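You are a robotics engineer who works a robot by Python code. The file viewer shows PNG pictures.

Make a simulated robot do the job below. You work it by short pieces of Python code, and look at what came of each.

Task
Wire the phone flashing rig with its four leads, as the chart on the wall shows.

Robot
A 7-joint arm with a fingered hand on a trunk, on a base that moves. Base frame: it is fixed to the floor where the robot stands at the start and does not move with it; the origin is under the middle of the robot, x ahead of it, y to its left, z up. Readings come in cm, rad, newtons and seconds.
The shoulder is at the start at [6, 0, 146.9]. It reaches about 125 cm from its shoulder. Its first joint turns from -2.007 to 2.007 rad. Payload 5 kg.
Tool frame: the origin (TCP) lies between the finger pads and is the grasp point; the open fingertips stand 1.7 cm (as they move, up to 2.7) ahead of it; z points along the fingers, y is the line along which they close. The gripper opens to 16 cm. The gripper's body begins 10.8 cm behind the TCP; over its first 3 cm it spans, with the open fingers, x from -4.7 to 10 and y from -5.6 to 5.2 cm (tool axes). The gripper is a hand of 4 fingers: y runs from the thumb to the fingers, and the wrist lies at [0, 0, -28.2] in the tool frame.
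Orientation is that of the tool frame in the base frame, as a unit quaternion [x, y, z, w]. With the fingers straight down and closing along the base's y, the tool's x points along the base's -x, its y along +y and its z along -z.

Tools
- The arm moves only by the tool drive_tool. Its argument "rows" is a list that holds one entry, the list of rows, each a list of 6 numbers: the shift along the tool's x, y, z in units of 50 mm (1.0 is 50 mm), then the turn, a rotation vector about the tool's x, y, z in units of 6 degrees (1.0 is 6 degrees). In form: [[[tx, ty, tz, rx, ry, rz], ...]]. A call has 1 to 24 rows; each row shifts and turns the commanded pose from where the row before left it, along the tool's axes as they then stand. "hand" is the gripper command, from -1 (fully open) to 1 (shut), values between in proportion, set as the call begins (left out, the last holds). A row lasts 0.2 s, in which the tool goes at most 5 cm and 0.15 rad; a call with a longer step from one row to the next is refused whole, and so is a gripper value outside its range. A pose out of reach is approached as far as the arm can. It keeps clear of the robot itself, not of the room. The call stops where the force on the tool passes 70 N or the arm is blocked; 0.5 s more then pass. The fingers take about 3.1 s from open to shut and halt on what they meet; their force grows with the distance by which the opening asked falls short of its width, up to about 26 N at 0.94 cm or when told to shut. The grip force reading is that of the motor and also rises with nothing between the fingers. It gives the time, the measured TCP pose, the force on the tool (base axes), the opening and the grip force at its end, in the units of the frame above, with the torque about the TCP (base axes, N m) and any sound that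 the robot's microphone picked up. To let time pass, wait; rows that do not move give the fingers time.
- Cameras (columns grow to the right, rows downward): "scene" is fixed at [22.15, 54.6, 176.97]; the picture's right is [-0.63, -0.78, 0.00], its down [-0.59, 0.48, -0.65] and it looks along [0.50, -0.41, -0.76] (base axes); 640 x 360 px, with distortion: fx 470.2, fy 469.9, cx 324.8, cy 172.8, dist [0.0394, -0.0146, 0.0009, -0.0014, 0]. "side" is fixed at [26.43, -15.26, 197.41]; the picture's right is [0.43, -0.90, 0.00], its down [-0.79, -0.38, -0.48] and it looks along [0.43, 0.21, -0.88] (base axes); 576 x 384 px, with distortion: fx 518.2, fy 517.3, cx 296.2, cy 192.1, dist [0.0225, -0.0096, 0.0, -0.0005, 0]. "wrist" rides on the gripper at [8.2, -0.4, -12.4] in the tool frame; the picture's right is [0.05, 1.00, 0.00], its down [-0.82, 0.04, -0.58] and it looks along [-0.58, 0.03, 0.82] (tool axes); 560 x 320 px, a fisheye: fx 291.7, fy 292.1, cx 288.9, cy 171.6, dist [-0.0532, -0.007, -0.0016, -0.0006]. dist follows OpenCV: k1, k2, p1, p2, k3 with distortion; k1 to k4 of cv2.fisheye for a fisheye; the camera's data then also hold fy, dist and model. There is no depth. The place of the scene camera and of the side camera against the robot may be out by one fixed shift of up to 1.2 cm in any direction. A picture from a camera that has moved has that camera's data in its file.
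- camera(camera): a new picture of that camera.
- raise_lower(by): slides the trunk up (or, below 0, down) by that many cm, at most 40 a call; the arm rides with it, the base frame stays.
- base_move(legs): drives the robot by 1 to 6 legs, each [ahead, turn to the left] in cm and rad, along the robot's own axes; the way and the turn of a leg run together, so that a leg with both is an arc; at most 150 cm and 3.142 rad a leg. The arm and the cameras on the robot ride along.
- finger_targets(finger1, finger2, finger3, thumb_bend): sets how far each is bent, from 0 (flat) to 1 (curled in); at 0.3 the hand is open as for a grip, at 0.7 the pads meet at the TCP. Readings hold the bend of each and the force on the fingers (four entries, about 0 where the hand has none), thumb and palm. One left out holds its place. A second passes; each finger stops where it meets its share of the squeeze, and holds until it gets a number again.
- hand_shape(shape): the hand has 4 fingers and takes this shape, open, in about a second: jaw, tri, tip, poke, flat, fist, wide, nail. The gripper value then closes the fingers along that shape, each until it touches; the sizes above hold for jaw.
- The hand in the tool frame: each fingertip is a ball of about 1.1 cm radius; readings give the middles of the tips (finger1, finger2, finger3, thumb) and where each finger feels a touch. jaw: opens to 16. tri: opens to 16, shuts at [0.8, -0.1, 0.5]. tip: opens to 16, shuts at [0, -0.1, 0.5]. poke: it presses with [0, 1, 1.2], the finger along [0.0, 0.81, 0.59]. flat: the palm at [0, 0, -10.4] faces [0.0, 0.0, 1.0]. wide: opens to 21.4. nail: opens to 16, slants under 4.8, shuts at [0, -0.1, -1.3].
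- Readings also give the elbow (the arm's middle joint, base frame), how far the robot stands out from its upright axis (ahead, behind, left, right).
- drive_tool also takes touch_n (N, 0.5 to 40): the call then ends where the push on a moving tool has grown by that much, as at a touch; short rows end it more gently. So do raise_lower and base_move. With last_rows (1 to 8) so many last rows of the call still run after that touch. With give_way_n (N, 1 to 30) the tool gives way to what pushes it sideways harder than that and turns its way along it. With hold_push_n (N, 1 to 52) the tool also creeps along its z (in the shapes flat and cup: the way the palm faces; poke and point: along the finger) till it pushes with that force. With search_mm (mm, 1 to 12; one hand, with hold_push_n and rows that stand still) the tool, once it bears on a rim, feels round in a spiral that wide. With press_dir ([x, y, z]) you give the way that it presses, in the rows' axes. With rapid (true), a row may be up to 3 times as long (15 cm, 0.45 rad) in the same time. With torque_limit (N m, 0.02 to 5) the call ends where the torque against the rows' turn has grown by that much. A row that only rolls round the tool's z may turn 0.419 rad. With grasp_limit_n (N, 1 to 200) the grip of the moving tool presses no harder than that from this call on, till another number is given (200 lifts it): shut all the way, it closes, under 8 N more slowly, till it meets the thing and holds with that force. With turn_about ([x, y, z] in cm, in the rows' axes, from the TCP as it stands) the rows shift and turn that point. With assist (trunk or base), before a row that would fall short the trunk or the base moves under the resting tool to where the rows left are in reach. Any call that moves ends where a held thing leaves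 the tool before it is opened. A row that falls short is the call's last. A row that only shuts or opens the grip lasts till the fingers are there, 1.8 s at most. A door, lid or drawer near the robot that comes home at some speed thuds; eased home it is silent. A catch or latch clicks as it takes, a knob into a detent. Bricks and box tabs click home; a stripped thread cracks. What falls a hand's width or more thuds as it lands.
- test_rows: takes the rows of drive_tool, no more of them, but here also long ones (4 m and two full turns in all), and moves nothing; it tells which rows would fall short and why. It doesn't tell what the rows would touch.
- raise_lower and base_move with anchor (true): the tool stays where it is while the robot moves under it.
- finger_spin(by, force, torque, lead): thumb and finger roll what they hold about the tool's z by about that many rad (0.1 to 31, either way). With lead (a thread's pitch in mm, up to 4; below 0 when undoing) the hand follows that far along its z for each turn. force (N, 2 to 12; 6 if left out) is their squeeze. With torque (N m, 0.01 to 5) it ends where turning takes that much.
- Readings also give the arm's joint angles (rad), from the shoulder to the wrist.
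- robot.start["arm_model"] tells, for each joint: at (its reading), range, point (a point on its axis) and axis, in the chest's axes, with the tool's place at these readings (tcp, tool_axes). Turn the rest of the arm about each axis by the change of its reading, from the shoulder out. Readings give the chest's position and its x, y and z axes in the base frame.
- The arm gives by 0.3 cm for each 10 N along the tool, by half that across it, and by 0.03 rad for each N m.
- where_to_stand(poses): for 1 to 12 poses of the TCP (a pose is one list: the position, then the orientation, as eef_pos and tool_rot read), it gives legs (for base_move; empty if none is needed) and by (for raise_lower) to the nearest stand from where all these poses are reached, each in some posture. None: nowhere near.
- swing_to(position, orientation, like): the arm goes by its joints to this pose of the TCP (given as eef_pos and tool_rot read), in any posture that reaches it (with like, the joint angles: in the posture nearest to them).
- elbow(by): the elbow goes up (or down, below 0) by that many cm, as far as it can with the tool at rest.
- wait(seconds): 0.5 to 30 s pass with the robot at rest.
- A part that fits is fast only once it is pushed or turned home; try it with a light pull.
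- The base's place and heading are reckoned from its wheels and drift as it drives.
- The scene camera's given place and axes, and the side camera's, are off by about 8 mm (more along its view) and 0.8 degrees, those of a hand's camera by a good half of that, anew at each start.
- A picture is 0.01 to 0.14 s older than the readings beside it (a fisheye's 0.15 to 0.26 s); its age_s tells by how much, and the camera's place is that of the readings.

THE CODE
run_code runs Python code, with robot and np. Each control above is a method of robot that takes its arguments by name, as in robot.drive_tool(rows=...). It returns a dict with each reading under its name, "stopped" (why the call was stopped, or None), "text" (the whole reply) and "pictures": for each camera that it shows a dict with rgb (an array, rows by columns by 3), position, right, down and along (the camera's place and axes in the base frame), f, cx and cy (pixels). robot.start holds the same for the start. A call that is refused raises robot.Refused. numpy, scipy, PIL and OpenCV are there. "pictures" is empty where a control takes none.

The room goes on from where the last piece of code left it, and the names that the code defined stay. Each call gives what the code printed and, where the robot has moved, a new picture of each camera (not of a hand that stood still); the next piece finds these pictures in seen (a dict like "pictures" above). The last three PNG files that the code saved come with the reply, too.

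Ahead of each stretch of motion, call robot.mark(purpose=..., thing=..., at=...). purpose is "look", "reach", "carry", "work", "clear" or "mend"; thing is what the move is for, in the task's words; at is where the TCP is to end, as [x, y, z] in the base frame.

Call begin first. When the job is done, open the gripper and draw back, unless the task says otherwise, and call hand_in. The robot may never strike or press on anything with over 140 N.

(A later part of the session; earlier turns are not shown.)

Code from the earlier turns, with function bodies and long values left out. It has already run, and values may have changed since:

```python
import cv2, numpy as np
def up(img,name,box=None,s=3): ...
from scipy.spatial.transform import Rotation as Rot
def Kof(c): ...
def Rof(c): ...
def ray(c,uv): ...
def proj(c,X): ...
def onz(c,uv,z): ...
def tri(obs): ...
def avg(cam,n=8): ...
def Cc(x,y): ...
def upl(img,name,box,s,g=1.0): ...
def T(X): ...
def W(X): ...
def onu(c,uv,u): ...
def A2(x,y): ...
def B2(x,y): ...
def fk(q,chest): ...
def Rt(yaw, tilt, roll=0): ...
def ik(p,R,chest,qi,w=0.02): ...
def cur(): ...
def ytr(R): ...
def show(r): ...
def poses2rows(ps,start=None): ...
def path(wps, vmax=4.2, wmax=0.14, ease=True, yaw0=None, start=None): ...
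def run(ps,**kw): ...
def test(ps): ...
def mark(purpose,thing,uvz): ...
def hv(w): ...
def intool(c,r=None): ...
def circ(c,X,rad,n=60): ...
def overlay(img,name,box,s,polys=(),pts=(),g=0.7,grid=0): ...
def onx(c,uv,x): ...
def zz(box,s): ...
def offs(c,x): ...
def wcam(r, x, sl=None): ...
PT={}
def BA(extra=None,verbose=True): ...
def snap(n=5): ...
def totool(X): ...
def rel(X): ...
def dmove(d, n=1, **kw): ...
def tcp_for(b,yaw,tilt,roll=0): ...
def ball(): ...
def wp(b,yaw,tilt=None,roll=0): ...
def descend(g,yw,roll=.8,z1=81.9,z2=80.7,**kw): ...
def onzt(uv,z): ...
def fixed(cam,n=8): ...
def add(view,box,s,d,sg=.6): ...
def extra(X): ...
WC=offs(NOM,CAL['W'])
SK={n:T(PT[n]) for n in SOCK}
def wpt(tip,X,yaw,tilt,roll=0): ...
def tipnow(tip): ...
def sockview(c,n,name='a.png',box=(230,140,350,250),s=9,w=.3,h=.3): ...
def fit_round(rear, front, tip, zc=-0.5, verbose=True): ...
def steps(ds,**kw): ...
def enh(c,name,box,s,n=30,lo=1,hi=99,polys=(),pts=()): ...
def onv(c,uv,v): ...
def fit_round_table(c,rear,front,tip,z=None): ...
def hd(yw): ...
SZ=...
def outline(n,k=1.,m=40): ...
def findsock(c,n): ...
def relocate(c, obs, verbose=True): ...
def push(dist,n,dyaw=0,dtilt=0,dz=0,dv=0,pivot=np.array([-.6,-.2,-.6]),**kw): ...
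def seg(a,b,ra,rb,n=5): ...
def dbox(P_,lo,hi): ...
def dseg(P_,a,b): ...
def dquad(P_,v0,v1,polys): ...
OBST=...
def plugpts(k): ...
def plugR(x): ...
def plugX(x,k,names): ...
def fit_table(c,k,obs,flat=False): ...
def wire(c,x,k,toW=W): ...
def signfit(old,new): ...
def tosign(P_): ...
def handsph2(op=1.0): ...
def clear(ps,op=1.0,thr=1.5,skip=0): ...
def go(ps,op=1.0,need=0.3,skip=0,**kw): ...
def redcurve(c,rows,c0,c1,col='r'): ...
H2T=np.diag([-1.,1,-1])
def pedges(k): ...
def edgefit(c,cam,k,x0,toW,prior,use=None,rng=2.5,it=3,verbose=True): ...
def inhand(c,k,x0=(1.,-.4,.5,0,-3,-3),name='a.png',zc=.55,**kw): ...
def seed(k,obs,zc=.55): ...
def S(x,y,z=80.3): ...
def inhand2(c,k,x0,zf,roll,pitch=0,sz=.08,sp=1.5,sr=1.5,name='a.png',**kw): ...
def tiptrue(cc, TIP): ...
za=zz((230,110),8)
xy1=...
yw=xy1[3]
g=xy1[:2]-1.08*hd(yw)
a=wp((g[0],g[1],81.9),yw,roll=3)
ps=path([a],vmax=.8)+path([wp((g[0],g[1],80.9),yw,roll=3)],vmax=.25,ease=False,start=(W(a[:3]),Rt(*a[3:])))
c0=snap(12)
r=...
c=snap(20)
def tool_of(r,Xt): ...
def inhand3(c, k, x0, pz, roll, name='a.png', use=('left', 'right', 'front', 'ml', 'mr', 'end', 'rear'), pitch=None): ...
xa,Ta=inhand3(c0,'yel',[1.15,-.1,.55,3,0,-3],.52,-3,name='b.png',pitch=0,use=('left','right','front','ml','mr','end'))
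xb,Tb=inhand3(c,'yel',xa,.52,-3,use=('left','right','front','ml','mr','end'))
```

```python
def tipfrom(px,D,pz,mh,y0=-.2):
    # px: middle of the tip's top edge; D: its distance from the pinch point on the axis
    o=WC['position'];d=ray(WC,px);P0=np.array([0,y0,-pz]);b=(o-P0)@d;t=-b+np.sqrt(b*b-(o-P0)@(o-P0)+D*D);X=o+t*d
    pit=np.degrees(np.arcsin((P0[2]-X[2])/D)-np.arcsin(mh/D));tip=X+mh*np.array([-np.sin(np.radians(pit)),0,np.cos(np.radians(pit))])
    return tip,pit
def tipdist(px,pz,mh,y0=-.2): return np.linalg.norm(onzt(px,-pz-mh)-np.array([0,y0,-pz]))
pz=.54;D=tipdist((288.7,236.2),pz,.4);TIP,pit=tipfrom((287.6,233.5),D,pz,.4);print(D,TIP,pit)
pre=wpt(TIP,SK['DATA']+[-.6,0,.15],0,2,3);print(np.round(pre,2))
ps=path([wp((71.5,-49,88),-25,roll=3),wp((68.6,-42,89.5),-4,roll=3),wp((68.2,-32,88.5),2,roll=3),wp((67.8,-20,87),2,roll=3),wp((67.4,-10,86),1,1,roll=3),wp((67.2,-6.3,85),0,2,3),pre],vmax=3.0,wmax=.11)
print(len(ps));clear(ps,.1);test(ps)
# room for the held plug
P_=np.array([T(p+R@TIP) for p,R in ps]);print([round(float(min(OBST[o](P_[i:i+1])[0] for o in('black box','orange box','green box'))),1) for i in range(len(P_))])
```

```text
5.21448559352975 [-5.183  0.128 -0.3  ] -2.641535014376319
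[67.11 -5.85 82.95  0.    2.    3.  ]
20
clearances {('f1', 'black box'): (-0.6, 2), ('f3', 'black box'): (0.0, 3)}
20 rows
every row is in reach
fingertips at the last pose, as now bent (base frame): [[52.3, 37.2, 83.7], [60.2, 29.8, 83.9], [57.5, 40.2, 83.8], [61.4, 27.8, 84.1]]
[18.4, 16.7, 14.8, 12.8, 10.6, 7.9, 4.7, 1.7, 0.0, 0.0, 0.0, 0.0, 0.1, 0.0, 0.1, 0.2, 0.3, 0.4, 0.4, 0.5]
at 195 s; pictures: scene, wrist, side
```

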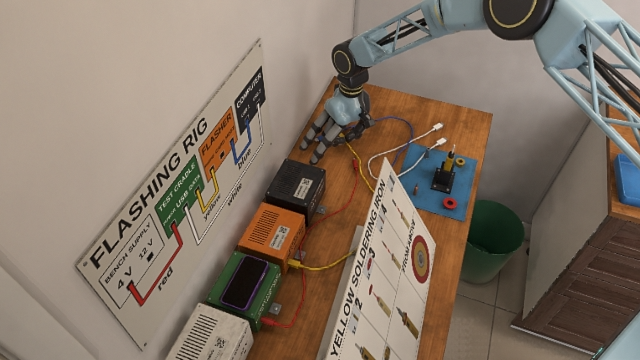

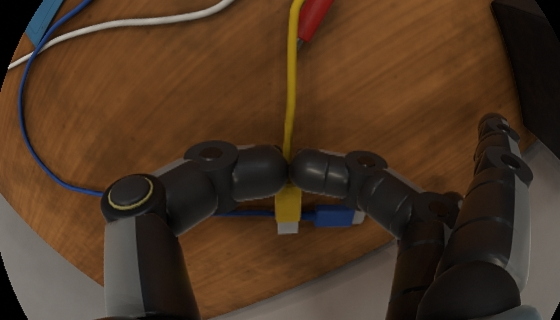

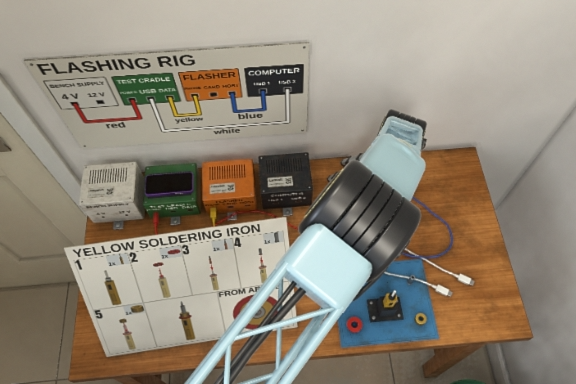

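```python
def plugroom(ps,TIP,w=.7):
    out=[]
    for p,R in ps:
        P_=np.array([T(p+R@(TIP*f+np.array([0,s*w,.45]))) for f in(.4,.7,1) for s in(-1,1)])
        out.append(round(float(min(OBST[o](P_).min() for o in('black box','orange box','green box','white box','phone','wall'))),1))
    print('plug room',out);return out
ps=path([wp((73,-51,89),-36,roll=3),wp((71.3,-46.5,92.5),-30,roll=3),wp((70,-38,92.8),-22,roll=3),wp((69.6,-28,92.6),-9,roll=3),wp((69,-16,92.2),0,roll=3),wp((67.3,-8.5,90.7),1,roll=3),wp((66.95,-6.2,87.3),0,1,3),pre],vmax=3.2,wmax=.11)
print(len(ps));o=plugroom(ps,TIP)
if min(o)>.35:
    r=go(ps,op=.1,need=.4)
    r=show(robot.wait(seconds=.5))
    c=snap(20);sockview(c,'DATA',box=(240,170,350,270),s=9,w=.62,h=.45);overlay(c['rgb'],'b.png',(0,0,560,320),2,g=.6,grid=40)
    enh('side','c.png',(280,160,480,350),5,n=12);print(tipnow(TIP))
```

```text
19
plug room [8.9, 9.3, 10.0, 10.8, 8.4, 5.5, 3.1, 2.5, 2.4, 2.3, 2.3, 2.4, 3.0, 2.9, 2.5, 1.8, 0.6, 0.6, 0.5]
clearances {('cam', 'sign'): (1.4, 15)}
t 198.9 stop None | uvz [66.982 -5.944 82.88 ] ytr [0.3 2.1 3.1] F [ 0.6  0.6 -0.6] w 0.0 gf 3.0 ff [0.0, 1.9, 0.0, 0.0, 2.1, 0.1]
   q [-0.26, 1.005, 0.25, 1.874, -0.553, 0.29, -1.185] elb [ 48. -14. 153.] chest 129.95
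   > touch: [-, [-0.46, 0.1, -0.54], -, [-0.21, -0.43, -0.64]]
   > joints allow a turn about the tool's z of: [5.585, -2.269]
t 199.4 stop None | uvz [67.003 -5.968 82.89 ] ytr [0.3 2.2 3.1] F [ 0.1 -0.5 -0.2] w 0.0 gf 3.3 ff [0.1, 1.9, 0.0, 0.0, 2.1, 0.0]
   q [-0.26, 1.004, 0.248, 1.876, -0.553, 0.288, -1.185] elb [ 48. -14. 153.] chest 129.95
   > mean force: [-0.29, 0.07, -0.03]
   > touch: [-, [-0.47, 0.11, -0.52], -, [-0.23, -0.36, -0.62]]
[72.17  -5.837 83.392]
at 199 s; pictures: scene, wrist, side, a.png, b.png, c.png
```

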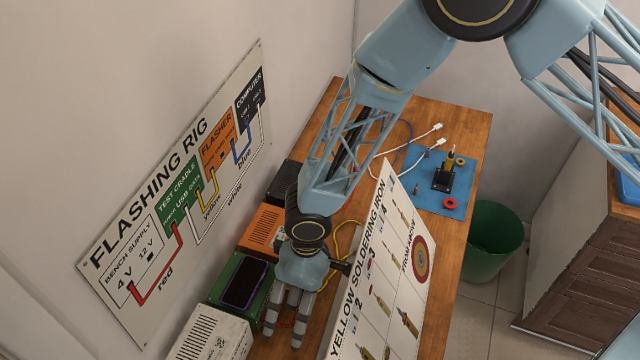

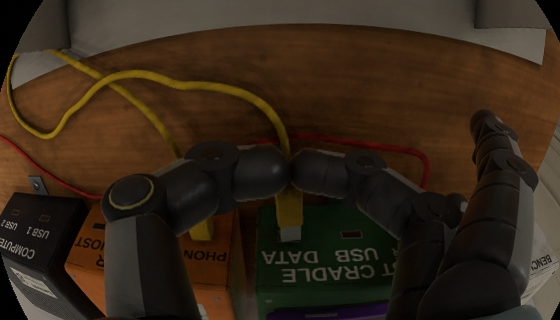

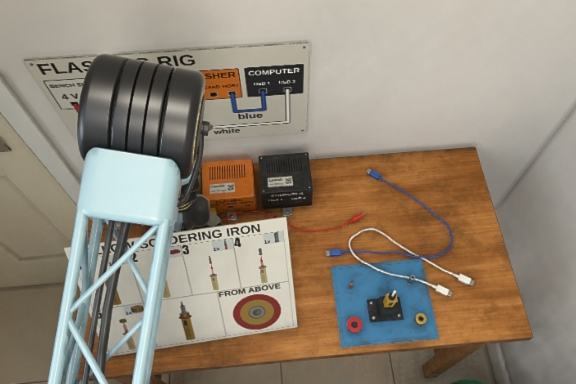

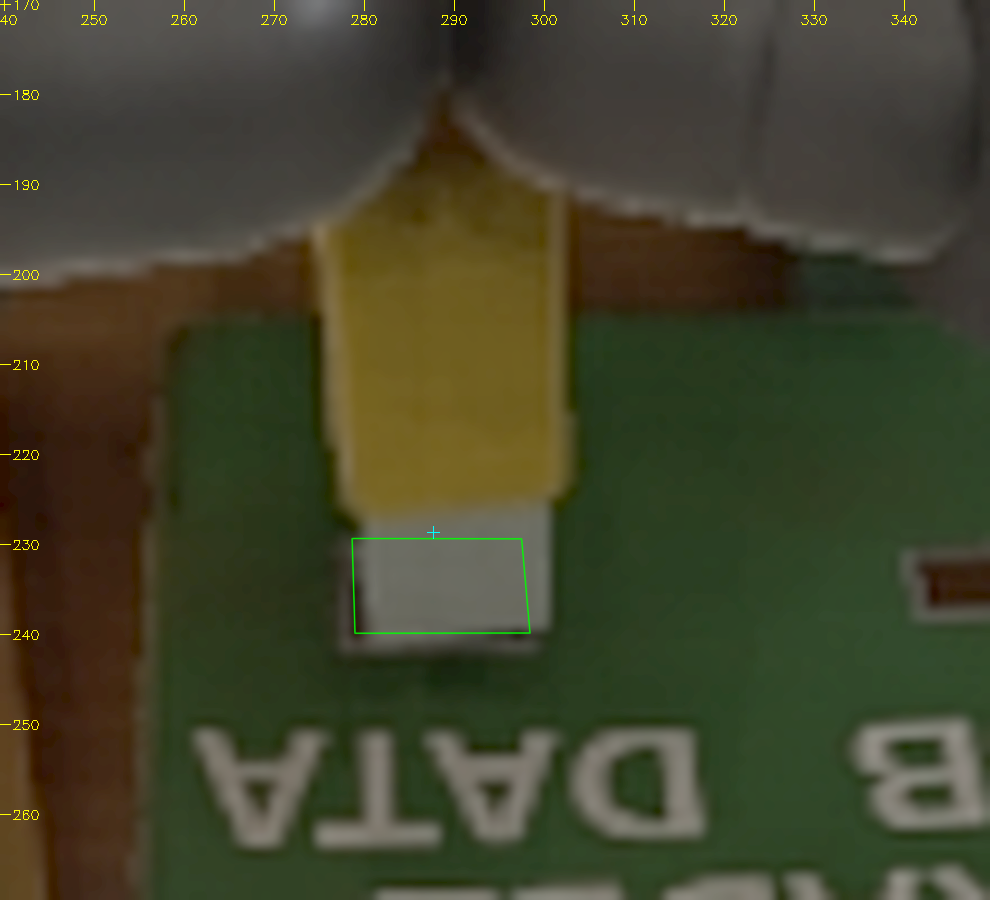

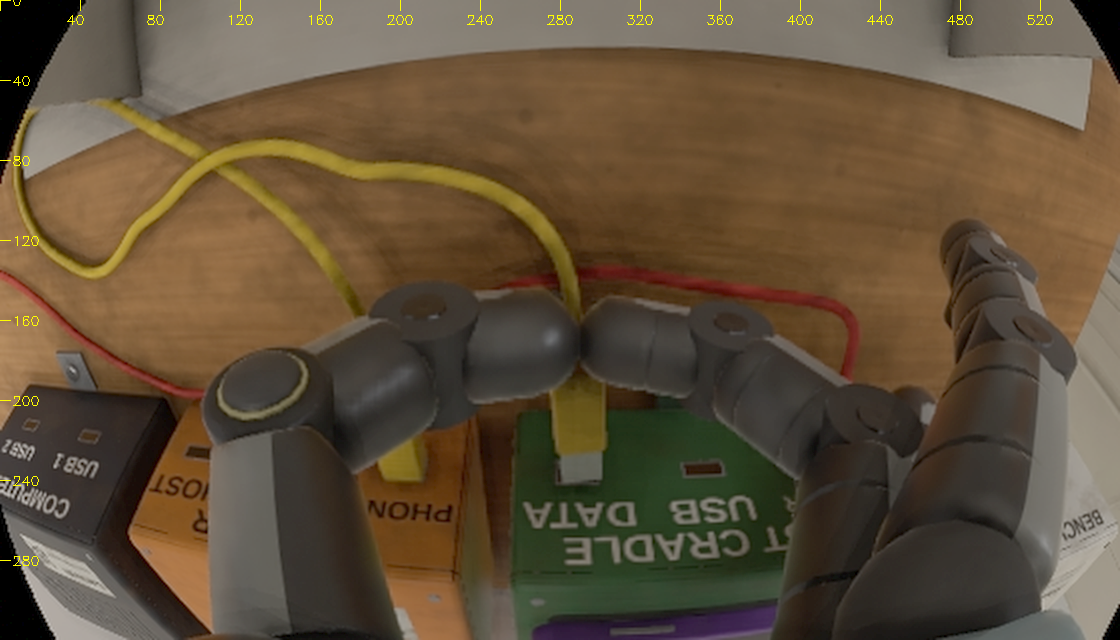

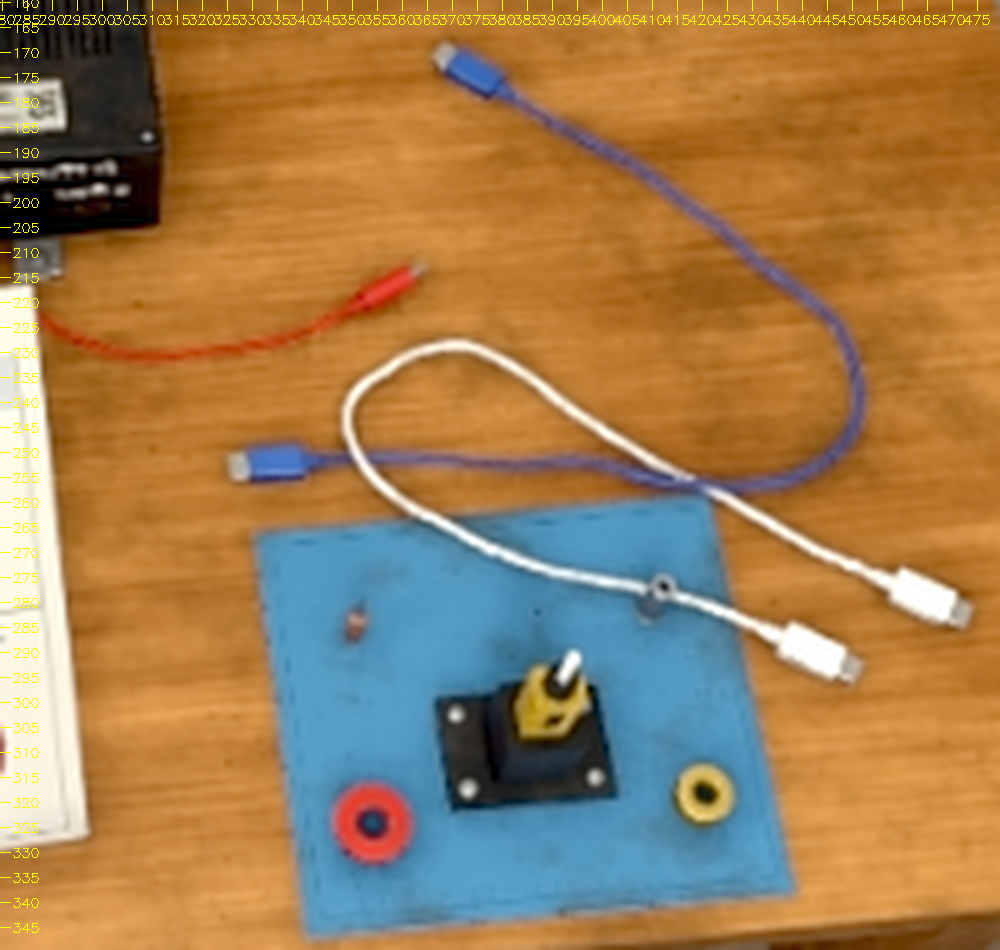

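```python
TIP,pit=tipfrom((290.7,240.2),D,pz,.4);print(TIP,pit)
obs={n:findsock(c,n)[0] for n in('USB','USB1')}
obs['DATA']=np.array([288.6,235.0])
sh,cc=relocate(c,obs);print('tip',tiptrue(cc,TIP).round(2),SK['DATA'])
def sockpoly(cc,n): return proj(cc,W(SK[n]+np.array([[0,a*SZ[n][0],b*SZ[n][1]] for a,b in[(1,1),(1,-1),(-1,-1),(-1,1),(1,1)]])))
enh('wrist','b.png',(265,170,365,255),10,n=25,polys=[sockpoly(cc,'DATA'),sockpoly(cc,'USB')])
```

```text
[-5.16   0.316 -0.912] 4.098449701773571
shift [-0.008 -0.054 -0.027  0.097  0.086  0.202] res [[0.5, -0.1], [0.2, 0.0], [-0.6, 0.1]]
tip [72.1  -5.66 83.98] [72.875 -5.75  83.282]
at 199 s; pictures: b.png
```

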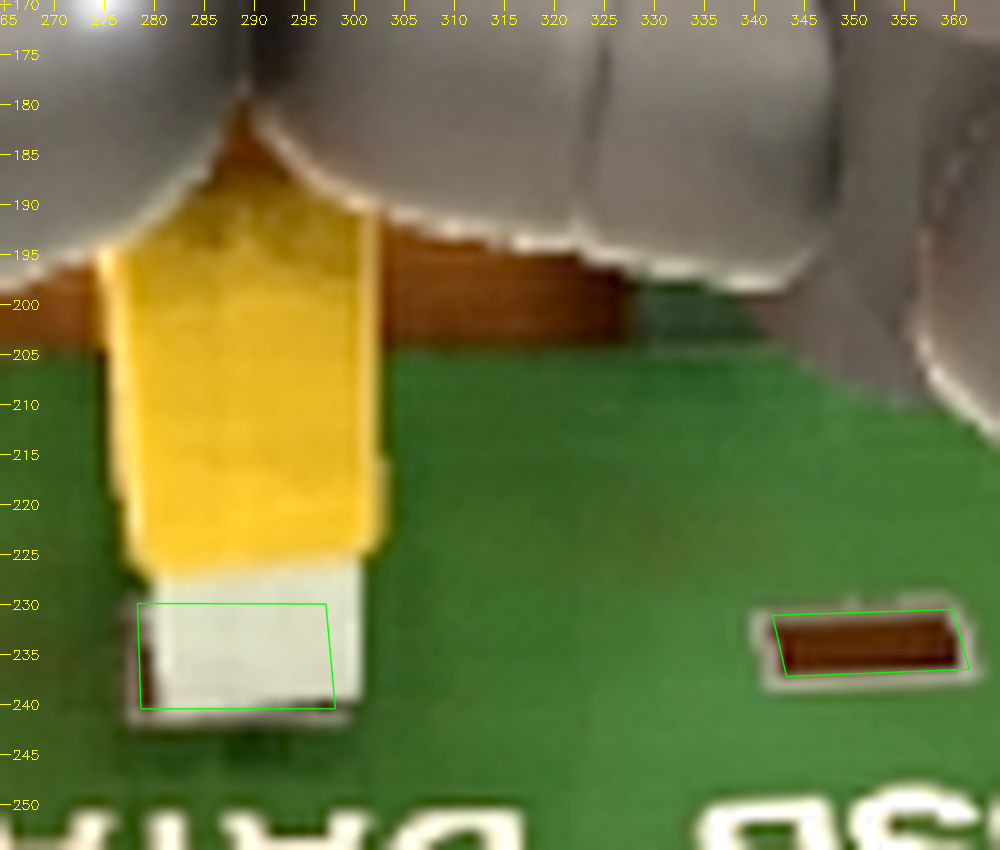

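```python
TIP,pit=tipfrom((290.7,240.2),D+.08,pz,.4);print(TIP,pit)
err=tiptrue(cc,TIP)-tipnow(TIP)
mark('work','yellow lead into DATA',[69.1,-5.9,82.9])
tgt=wpt(TIP,SK['DATA']+[-.42,0,.17]-err,-2.5,-2.5,4.3)
r=go(path([tgt],vmax=.3,wmax=.04),op=.1,need=.05,touch_n=5)
c=snap(20)
obs={n:findsock(c,n)[0] for n in('USB','USB1')}
sh,cc=relocate(c,obs);print('tip',tiptrue(cc,TIP).round(2),SK['DATA'])
enh('wrist','b.png',(265,170,365,255),10,n=25,polys=[sockpoly(cc,'DATA'),sockpoly(cc,'USB')])
```

```text
[-5.245  0.321 -0.83 ] 3.144659650063137
clearances {('f3', 'white box'): (0.9, 3), ('f3', 'green box'): (1.0, 3)}
t 200.6 stop None | uvz [67.169 -5.765 82.66 ] ytr [-2.9 -2.7  4.2] F [-0.2 -0.2  0.2] w 0.0 gf 3.1 ff [0.0, 1.9, 0.0, 0.0, 2.1, 0.0]
   q [-0.213, 1.038, 0.311, 1.808, -0.504, 0.421, -1.204] elb [ 48. -16. 152.] chest 129.95
   > touch: [-, [-0.49, 0.15, -0.57], -, [-0.09, -0.43, -0.66]]
   > joints allow a turn about the tool's z of: [5.585, -2.269]
shift [ 0.155  0.056 -0.263  0.816  0.581 -0.564] res [[-0.0, 0.4], [0.3, -0.6]]
tip [72.6 -5.6 83. ] [72.875 -5.75  83.282]
at 201 s; pictures: scene, wrist, side, b.png
```

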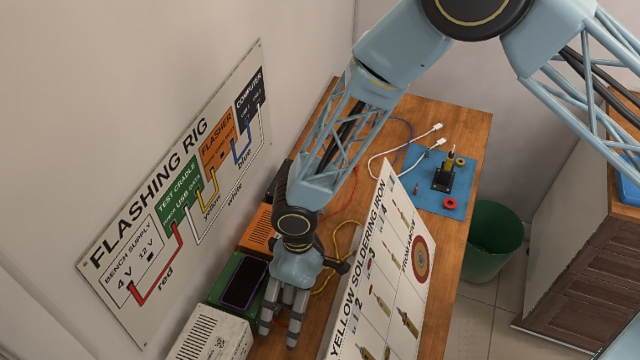

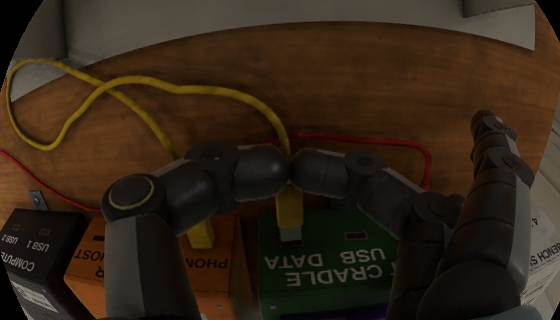

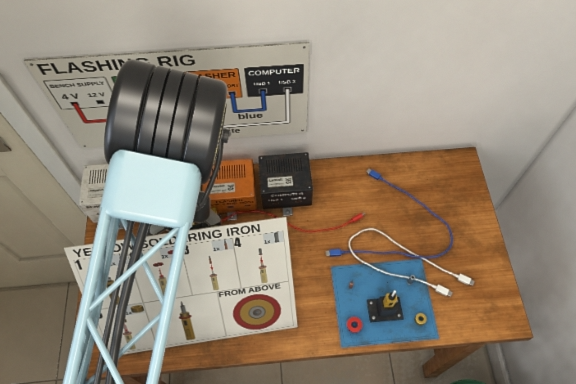

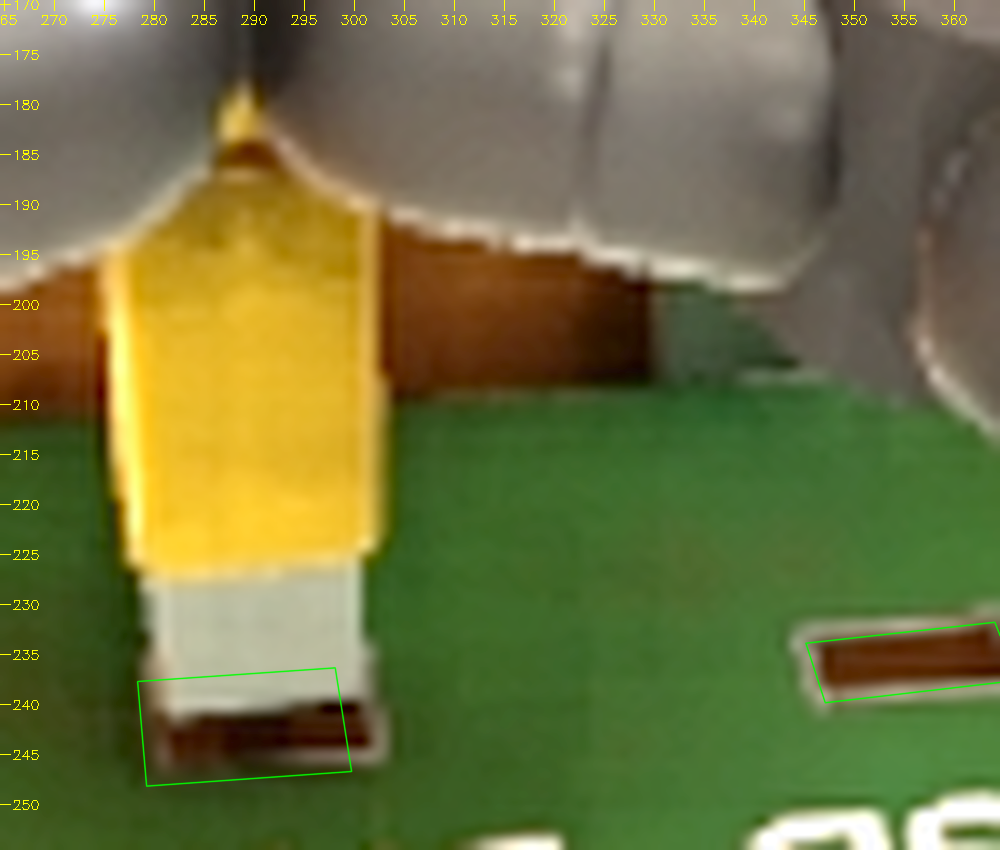

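```python
PT['DATAtop']=W(SK['DATA']+[0,0,.45]) if np.allclose(PT['DATA'],W(SK['DATA'])) else SK['DATA']+[0,0,.45]
print(np.allclose(PT['DATA'],W(SK['DATA'])))
sh,cc=relocate(c,{'USB':findsock(c,'USB')[0],'DATAtop':np.array([291.3,245.2])});print('tip',tiptrue(cc,TIP).round(2),SK['DATA'])
enh('wrist','b.png',(270,215,320,255),18,n=25,polys=[sockpoly(cc,'DATA')])
```

```text
True
shift [-0.08  -0.005  0.106  0.011 -0.011  0.054] res [[0.3, -0.1], [-0.2, 0.1]]
tip [72.38 -5.75 83.37] [72.875 -5.75  83.282]
at 201 s; pictures: b.png
```

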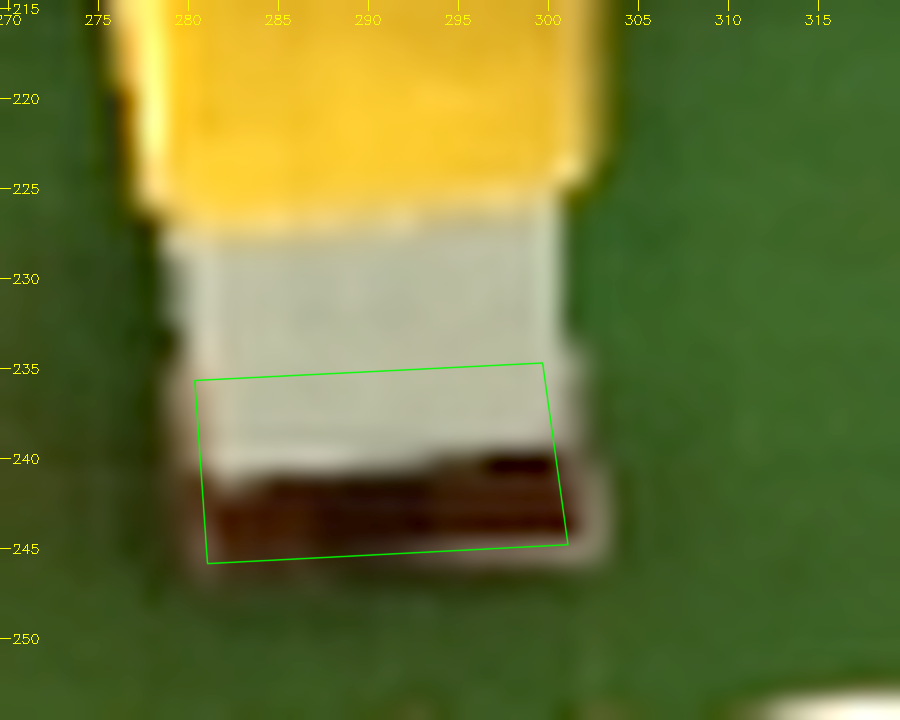

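```python
r=steps([[.15,0,.04],[.13,0,0],[.12,0,-.07],[.12,0,-.06],[.13,0,0],[.13,0,0]],touch_n=5)
c=snap(20)
sh,cc=relocate(c,{'USB':findsock(c,'USB')[0]});print('tip',tiptrue(cc,TIP).round(2),SK['DATA'])
enh('wrist','b.png',(260,175,330,255),12,n=20,polys=[sockpoly(cc,'DATA')])
```

```text
t 202.1 stop None | uvz [67.91 -5.75 82.68] ytr [-2.9 -2.7  4.2] F [-2.   0.  -0.1] w 0.0 gf 2.5 ff [0.0, 2.6, 0.1, 0.0, 3.0, 0.0]
   q [-0.213, 1.047, 0.316, 1.787, -0.501, 0.435, -1.208] elb [ 49. -16. 151.] chest 129.95
   > touch: [-, [-0.51, 0.14, -0.43], -, [-0.31, -0.43, -0.52]]
   > joints allow a turn about the tool's z of: [5.585, -2.269]
shift [-0.038  0.108  0.006  0.048  0.051  0.074] res [[0.0, -0.0]]
tip [73.15 -5.6  83.28] [72.875 -5.75  83.282]
at 202 s; pictures: scene, wrist, side, b.png
```

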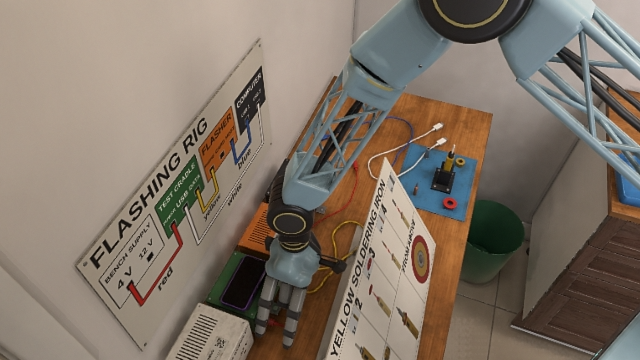

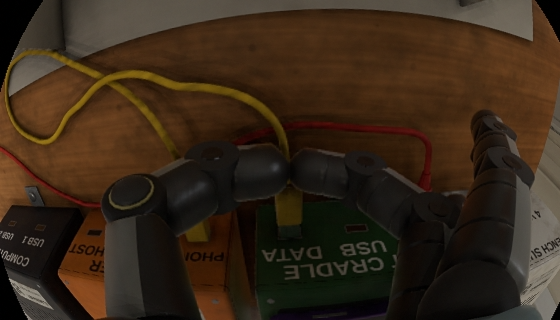

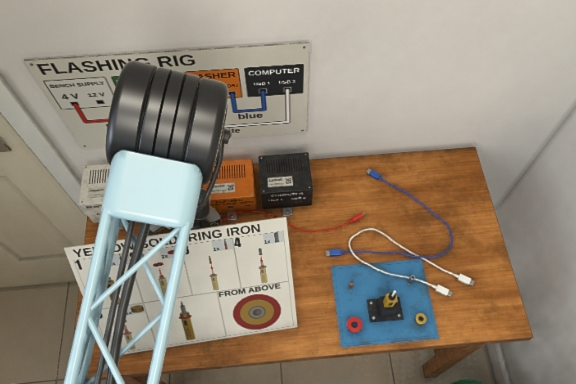

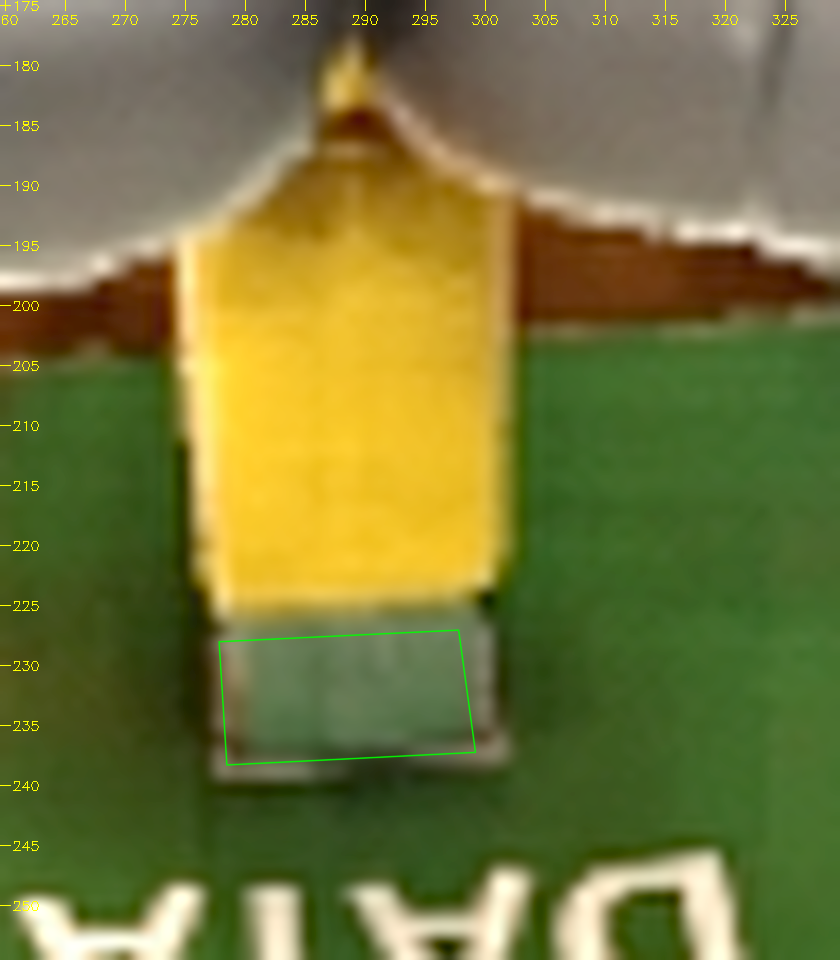

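```python
r=push(1.65,12,dyaw=7,dtilt=1.5,dv=.2,touch_n=13)
print(r['fingertips'])
c=snap(15)
enh('wrist','b.png',(250,165,340,250),10,n=20)
```

```text
t 204.9 stop None | uvz [69.123 -5.526 82.74 ] ytr [ 3.9 -1.3  4.3] F [-12.8  -4.2   1.8] w 0.0 gf 4.9 ff [0.0, 5.6, 1.9, 0.1, 12.7, 0.1]
   q [-0.206, 1.058, 0.335, 1.763, -0.548, 0.443, -1.285] elb [ 49. -16. 151.] chest 130.0
   > touch: [-, [-0.23, 0.09, -0.6], [-4.08, 8.44, -3.99], [-0.75, -0.77, -0.89]]
   > joints allow a turn about the tool's z of: [5.585, -2.094]
   > heard: snap
[[2.93, 10.11, 0.22], [-0.01, 0.87, -1.18], [-3.01, 10.09, 0.24], [-0.03, -1.34, -1.39]]
at 205 s; pictures: scene, wrist, side, b.png
```

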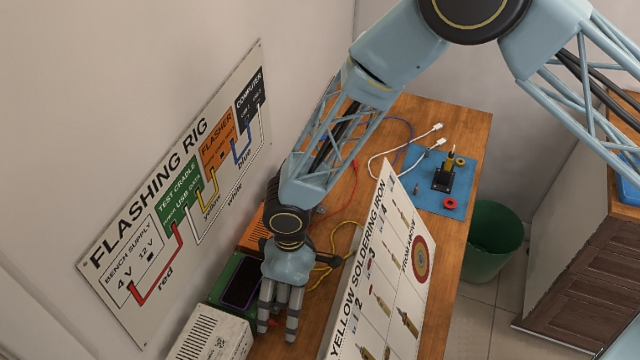

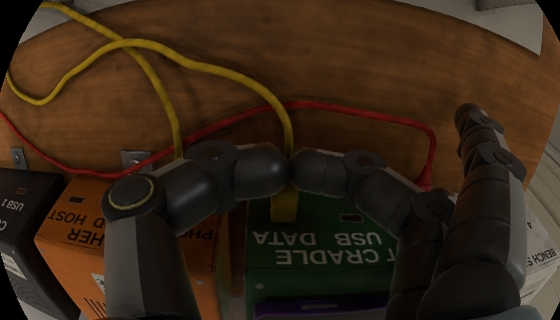

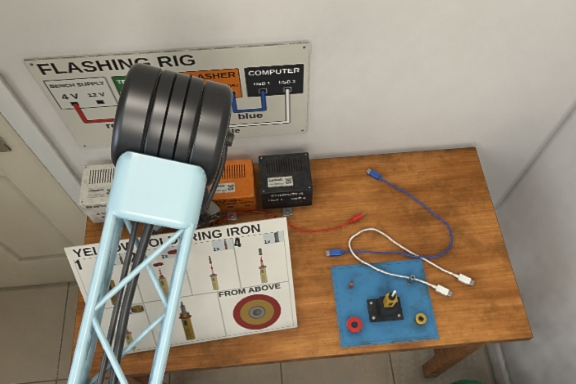

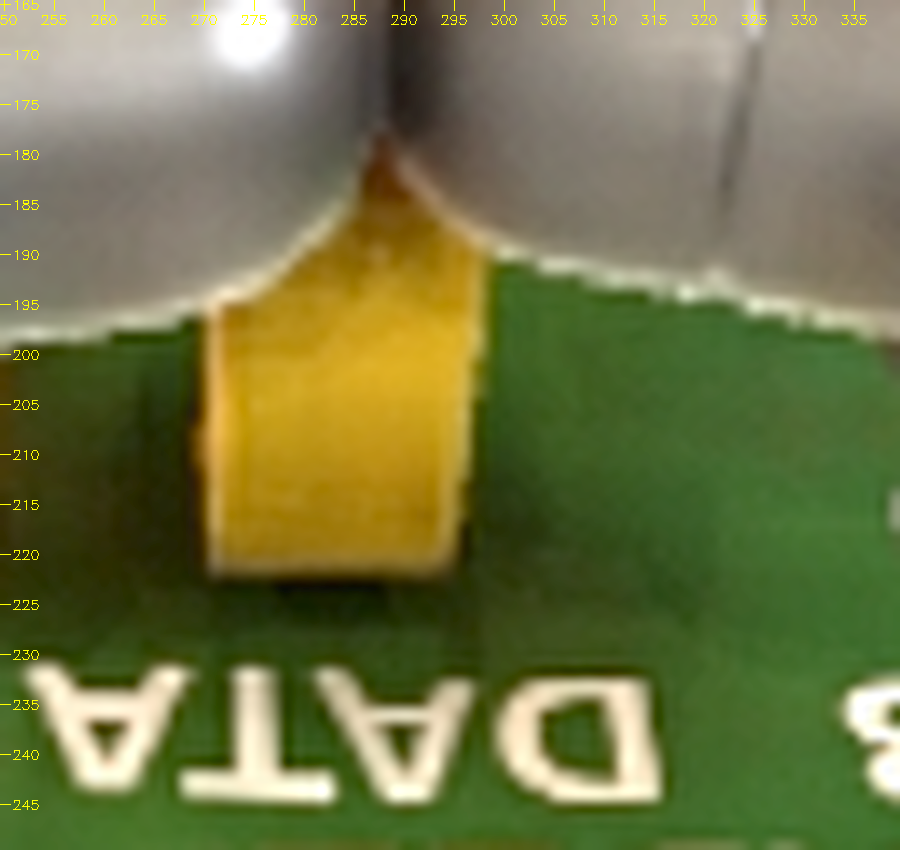

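```python
r=steps([[-.3,-.1,0],[-.25,-.1,0],[-.2,-.03,0],[-.15,0,0],[0,0,0],[0,0,0]])
c=snap(10);overlay(c['rgb'],'c.png',(250,165,340,250),9,g=.45,grid=10)
sd=fixed('side',12);z4=zz((280,160),5)
A_=T(onz(sd,z4(358,305),80.8));B_=T(onz(sd,z4(428,268),80.7));hdg=np.degrees(np.arctan2(*(B_-A_)[1::-1]));print(A_,B_,hdg)
```

```text
t 206.6 stop None | uvz [68.678 -5.867 82.61 ] ytr [ 4.4 -1.1  4.1] F [-0.8  0.7  2.2] w 0.0 gf 3.2 ff [0.0, 3.2, 0.0, 0.0, 2.4, 0.1]
   q [-0.202, 1.054, 0.332, 1.778, -0.555, 0.431, -1.288] elb [ 48. -17. 151.] chest 129.97
   > mean force: [-0.03, 0.48, 1.26]
   > touch: [-, [-0.43, 0.0, -0.57], -, [-0.46, -0.32, -0.53]]
   > joints allow a turn about the tool's z of: [5.585, -2.094]
[ 67.976 -45.242  80.8  ] [ 69.787 -49.026  80.7  ] -64.42188187398278
at 207 s; pictures: scene, wrist, side, c.png
```

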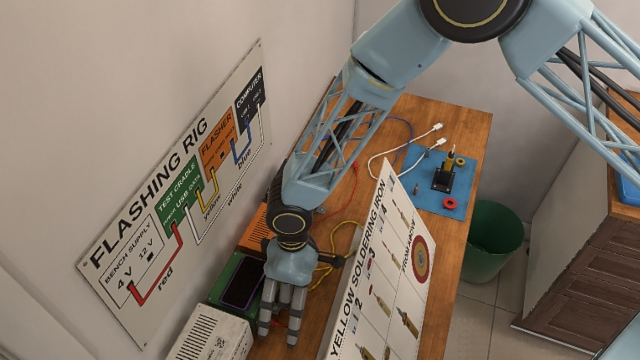

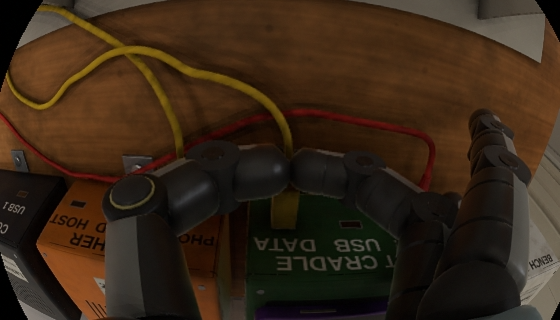

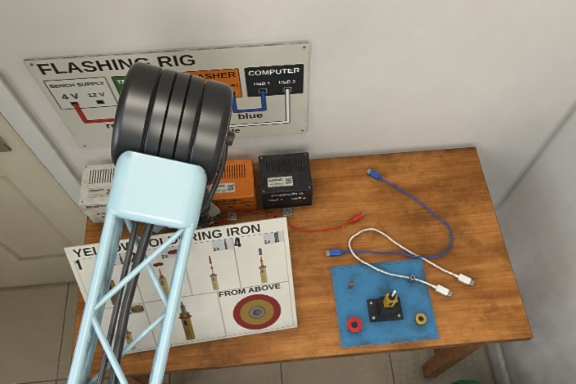

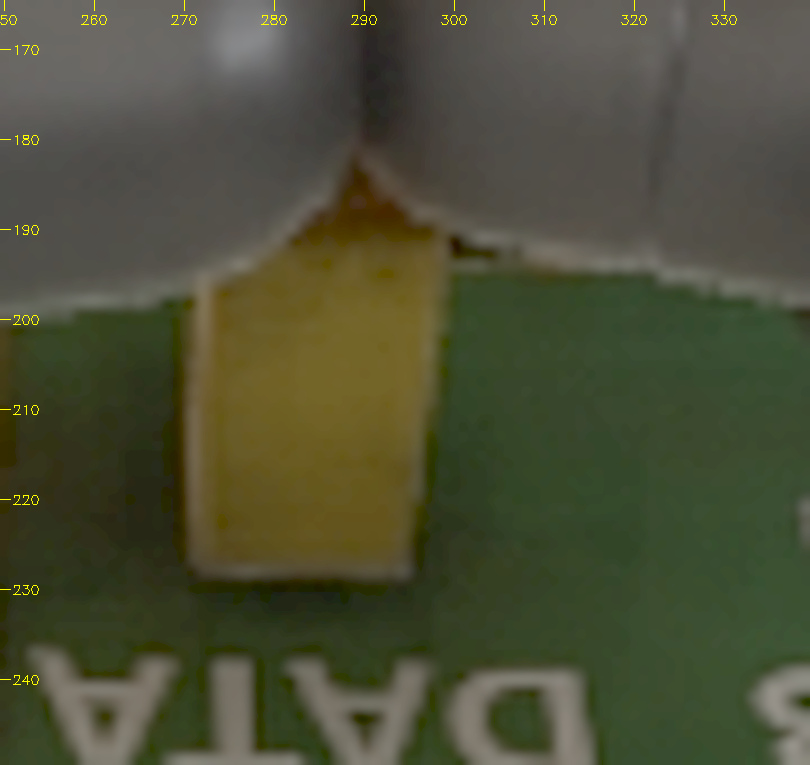

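```python
mark('clear','yellow lead, second plug',[68.4,-6.5,88])
r=show(robot.drive_tool(rows=[[[0]*6]],hand=hv(1.7)))
b=ball();g=A_[:2]-1.1*hd(hdg);yw=-72
mark('reach','red lead, second plug',wp((g[0],g[1],81.2),yw,roll=3))
ps=path([wp((b[0]-.3,b[1]-.1,86.5),4,roll=4),wp((68.7,-11,91),2,roll=3),wp((69.8,-23,92.3),-14,roll=3),wp((69.3,-36,92.3),-45,roll=3),wp((67.9,-43.2,89.5),-69,roll=3),wp((g[0],g[1],83.2),yw,roll=3)],vmax=3.8,wmax=.13)
print(len(ps))
r=go(ps,op=.85,need=.2,skip=1)
c=snap(12);overlay(c['rgb'],'a.png',(230,100,350,240),7,g=.5,grid=10);overlay(c['rgb'],'b.png',(0,0,560,320),2,g=.6,grid=40)
```

```text
t 208.0 stop None | uvz [68.679 -5.844 82.6  ] ytr [ 4.3 -1.1  4.1] F [-0.3  1.1  0.3] w 1.64 gf 0.0 ff [0.0, 0.0, 0.1, 0.0, 1.1, 0.0]
   q [-0.204, 1.054, 0.332, 1.778, -0.555, 0.429, -1.288] elb [ 49. -16. 151.] chest 129.97
   > mean force: [-0.23, 0.13, 0.37]
   > touch: [-, -, -, [-0.33, -5.49, -1.26]]
   > joints allow a turn about the tool's z of: [5.585, -2.094]
16
clearances {('f3', 'white box'): (1.1, 1), ('f3', 'green box'): (1.5, 1), ('f1', 'black box'): (-0.1, 14)}
Traceback (most recent call last):
  File "code143", line 7, in <module>
    r=go(ps,op=.85,need=.2,skip=1)
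  File "code77", line 36, in go
    if clear(ps,op,skip=skip)<need: raise RuntimeError('path too near an obstacle; nothing moved')
                                    ^^^^^^^^^^^^^^^^^^^^^^^^^^^^^^^^^^^^^^^^^^^^^^^^^^^^^^^^^^^^^^
RuntimeError: path too near an obstacle; nothing moved
at 208 s; pictures: scene, wrist, side
```

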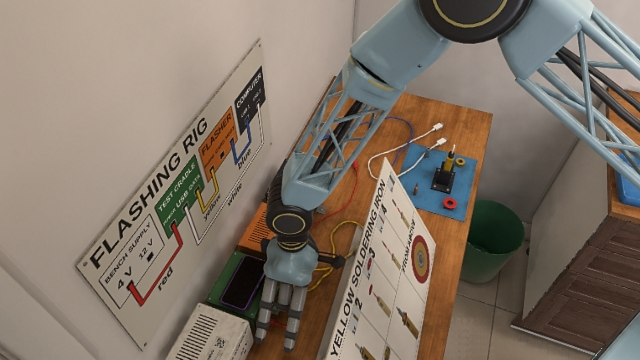

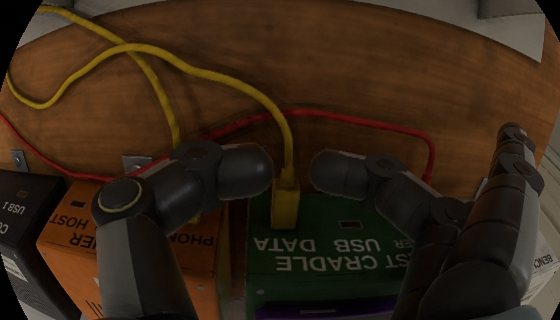

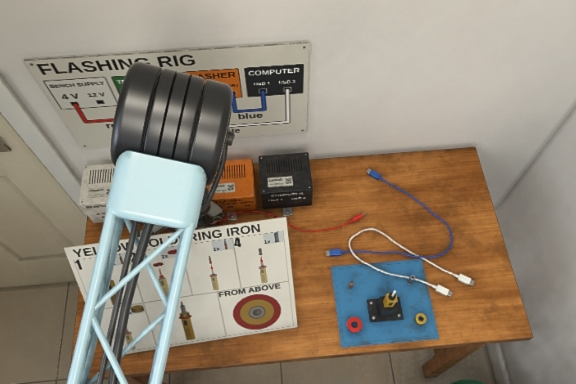

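```python
yw=-76
ps=path([wp((b[0]-.3,b[1]-.05,86.5),4,roll=4),wp((68.7,-11,91),2,roll=3),wp((69.8,-23,92.3),-15,roll=3),wp((69.3,-36,92.3),-50,roll=3),wp((67.8,-43.9,89.8),-74,roll=3),wp((g[0],g[1],83.2),yw,roll=3)],vmax=3.8,wmax=.13)
r=go(ps,op=.85,need=.3,skip=1)
c=snap(12);overlay(c['rgb'],'a.png',(230,100,350,240),7,g=.5,grid=10);overlay(c['rgb'],'b.png',(0,0,560,320),2,g=.6,grid=40)
```

```text
clearances {('f3', 'white box'): (1.1, 1), ('f3', 'green box'): (1.5, 1), ('f1', 'black box'): (1.0, 14)}
t 212.2 stop None | uvz [ 67.626 -44.165  81.98 ] ytr [-75.9  -0.    3. ] F [-0.3  0.2  0. ] w 1.7 gf 0.1 ff [0.0, 0.0, 0.0, 0.0, 0.0, 0.1]
   q [0.129, 1.124, 0.101, 1.492, -0.112, 0.497, -0.768] elb [ 42. -31. 148.] chest 129.82
   > joints allow a turn about the tool's z of: [4.538, -2.967]
at 212 s; pictures: scene, wrist, side, a.png, b.png
```

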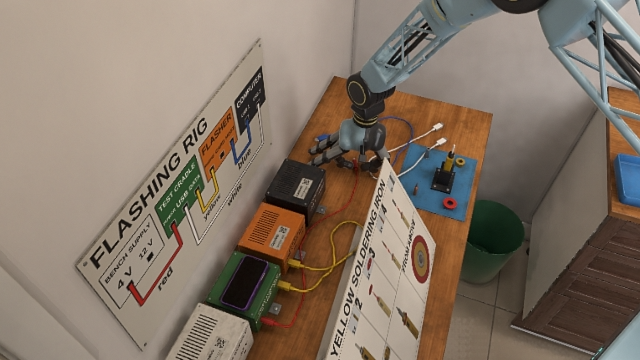

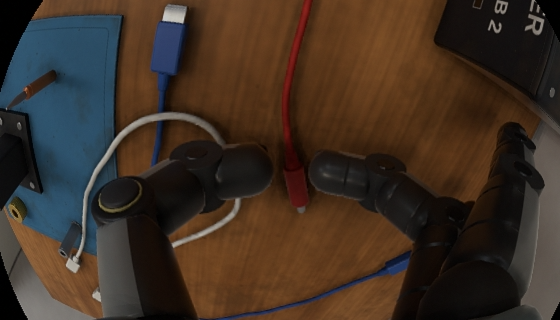

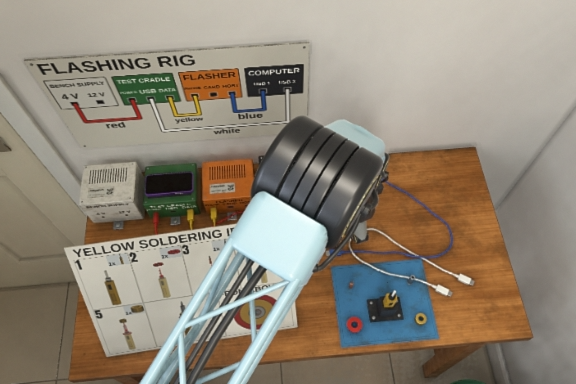

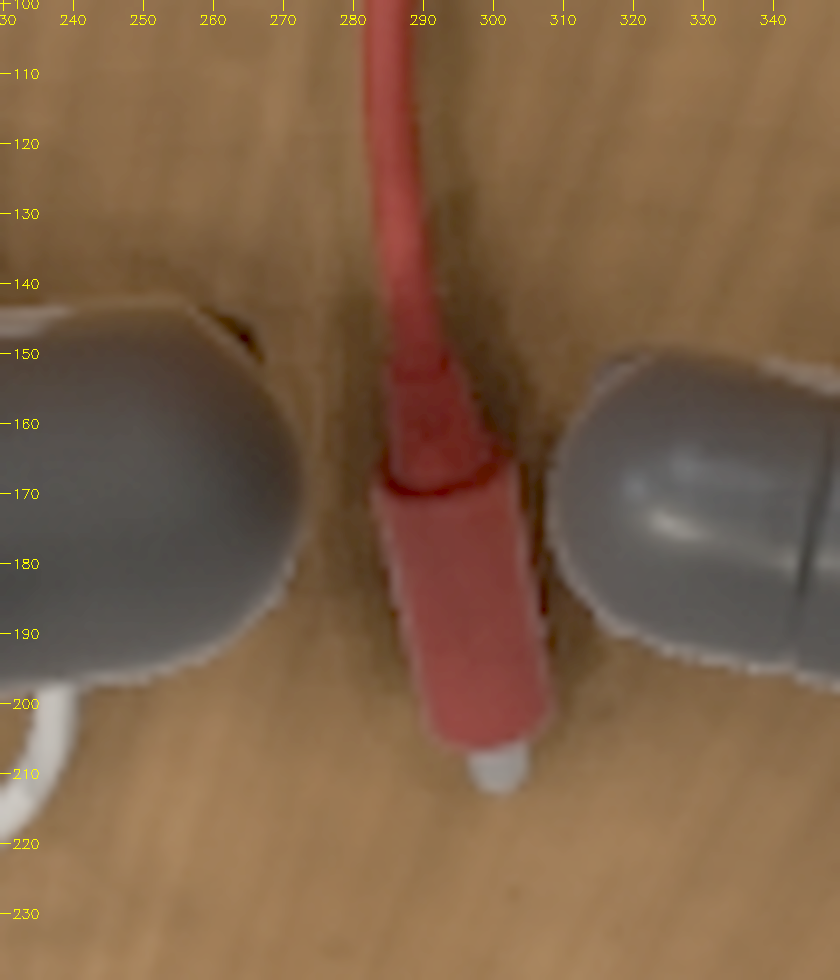

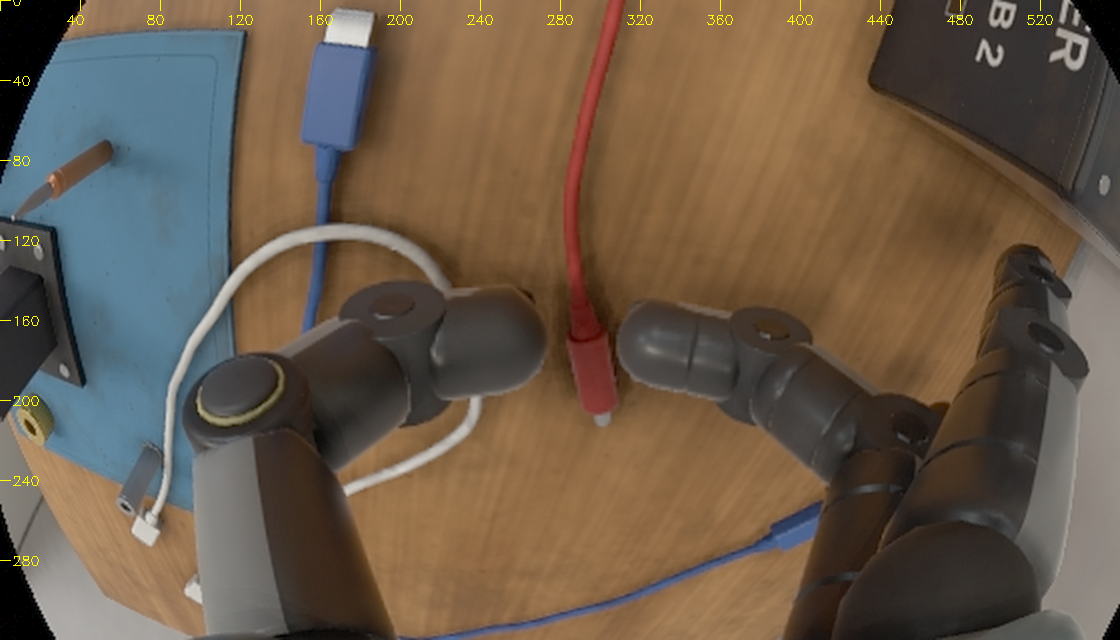

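```python
za=zz((230,100),7)
rr,hdg=fit_round_table(c,za(441,492),za(490,750),za(500,792))
g=rr-1.08*hd(hdg);yw=-73
a=wp((g[0],g[1],81.9),yw,roll=3)
ps=path([a],vmax=.9,wmax=.05)+path([wp((g[0],g[1],80.8),yw,roll=3)],vmax=.25,ease=False,start=(W(a[:3]),Rt(*a[3:])))
r=go(ps,op=.7,need=.2,touch_n=3,hand=hv(1.3));print(ball())
c=snap(12);overlay(c['rgb'],'a.png',(230,110,350,250),7,g=.5,grid=10)
```

```text
rear [ 68.254 -45.624] yaw -63.60225625082208 res [ 0.1  1.   0.  -0.7 -0.2 -0.6]
clearances {('f1', 'black box'): (1.2, 7)}
t 214.4 stop stopped in row 8: the force on the tool changed by as much as was asked; the commanded pose now lies on the row's line, as far along as the tool got | uvz [ 68.135 -44.698  79.91 ] ytr [-72.9   0.1   2.7] F [-1.2  0.4  1.3] w 1.26 gf 0.0 ff [0.1, 0.0, 0.1, 0.0, 1.2, 0.0]
   q [0.14, 1.168, 0.113, 1.447, -0.134, 0.504, -0.808] elb [ 42. -32. 145.] chest 129.82
   > touch: [-, -, -, [-0.01, -1.98, -0.15]]
   > joints allow a turn about the tool's z of: [4.712, -2.793]
   > stopped in row 8: the force on the tool changed by as much as was asked; the commanded pose now lies on the row's line, as far along as the tool got
[ 67.98  -44.744  81.204]
at 214 s; pictures: scene, wrist, side, a.png
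```

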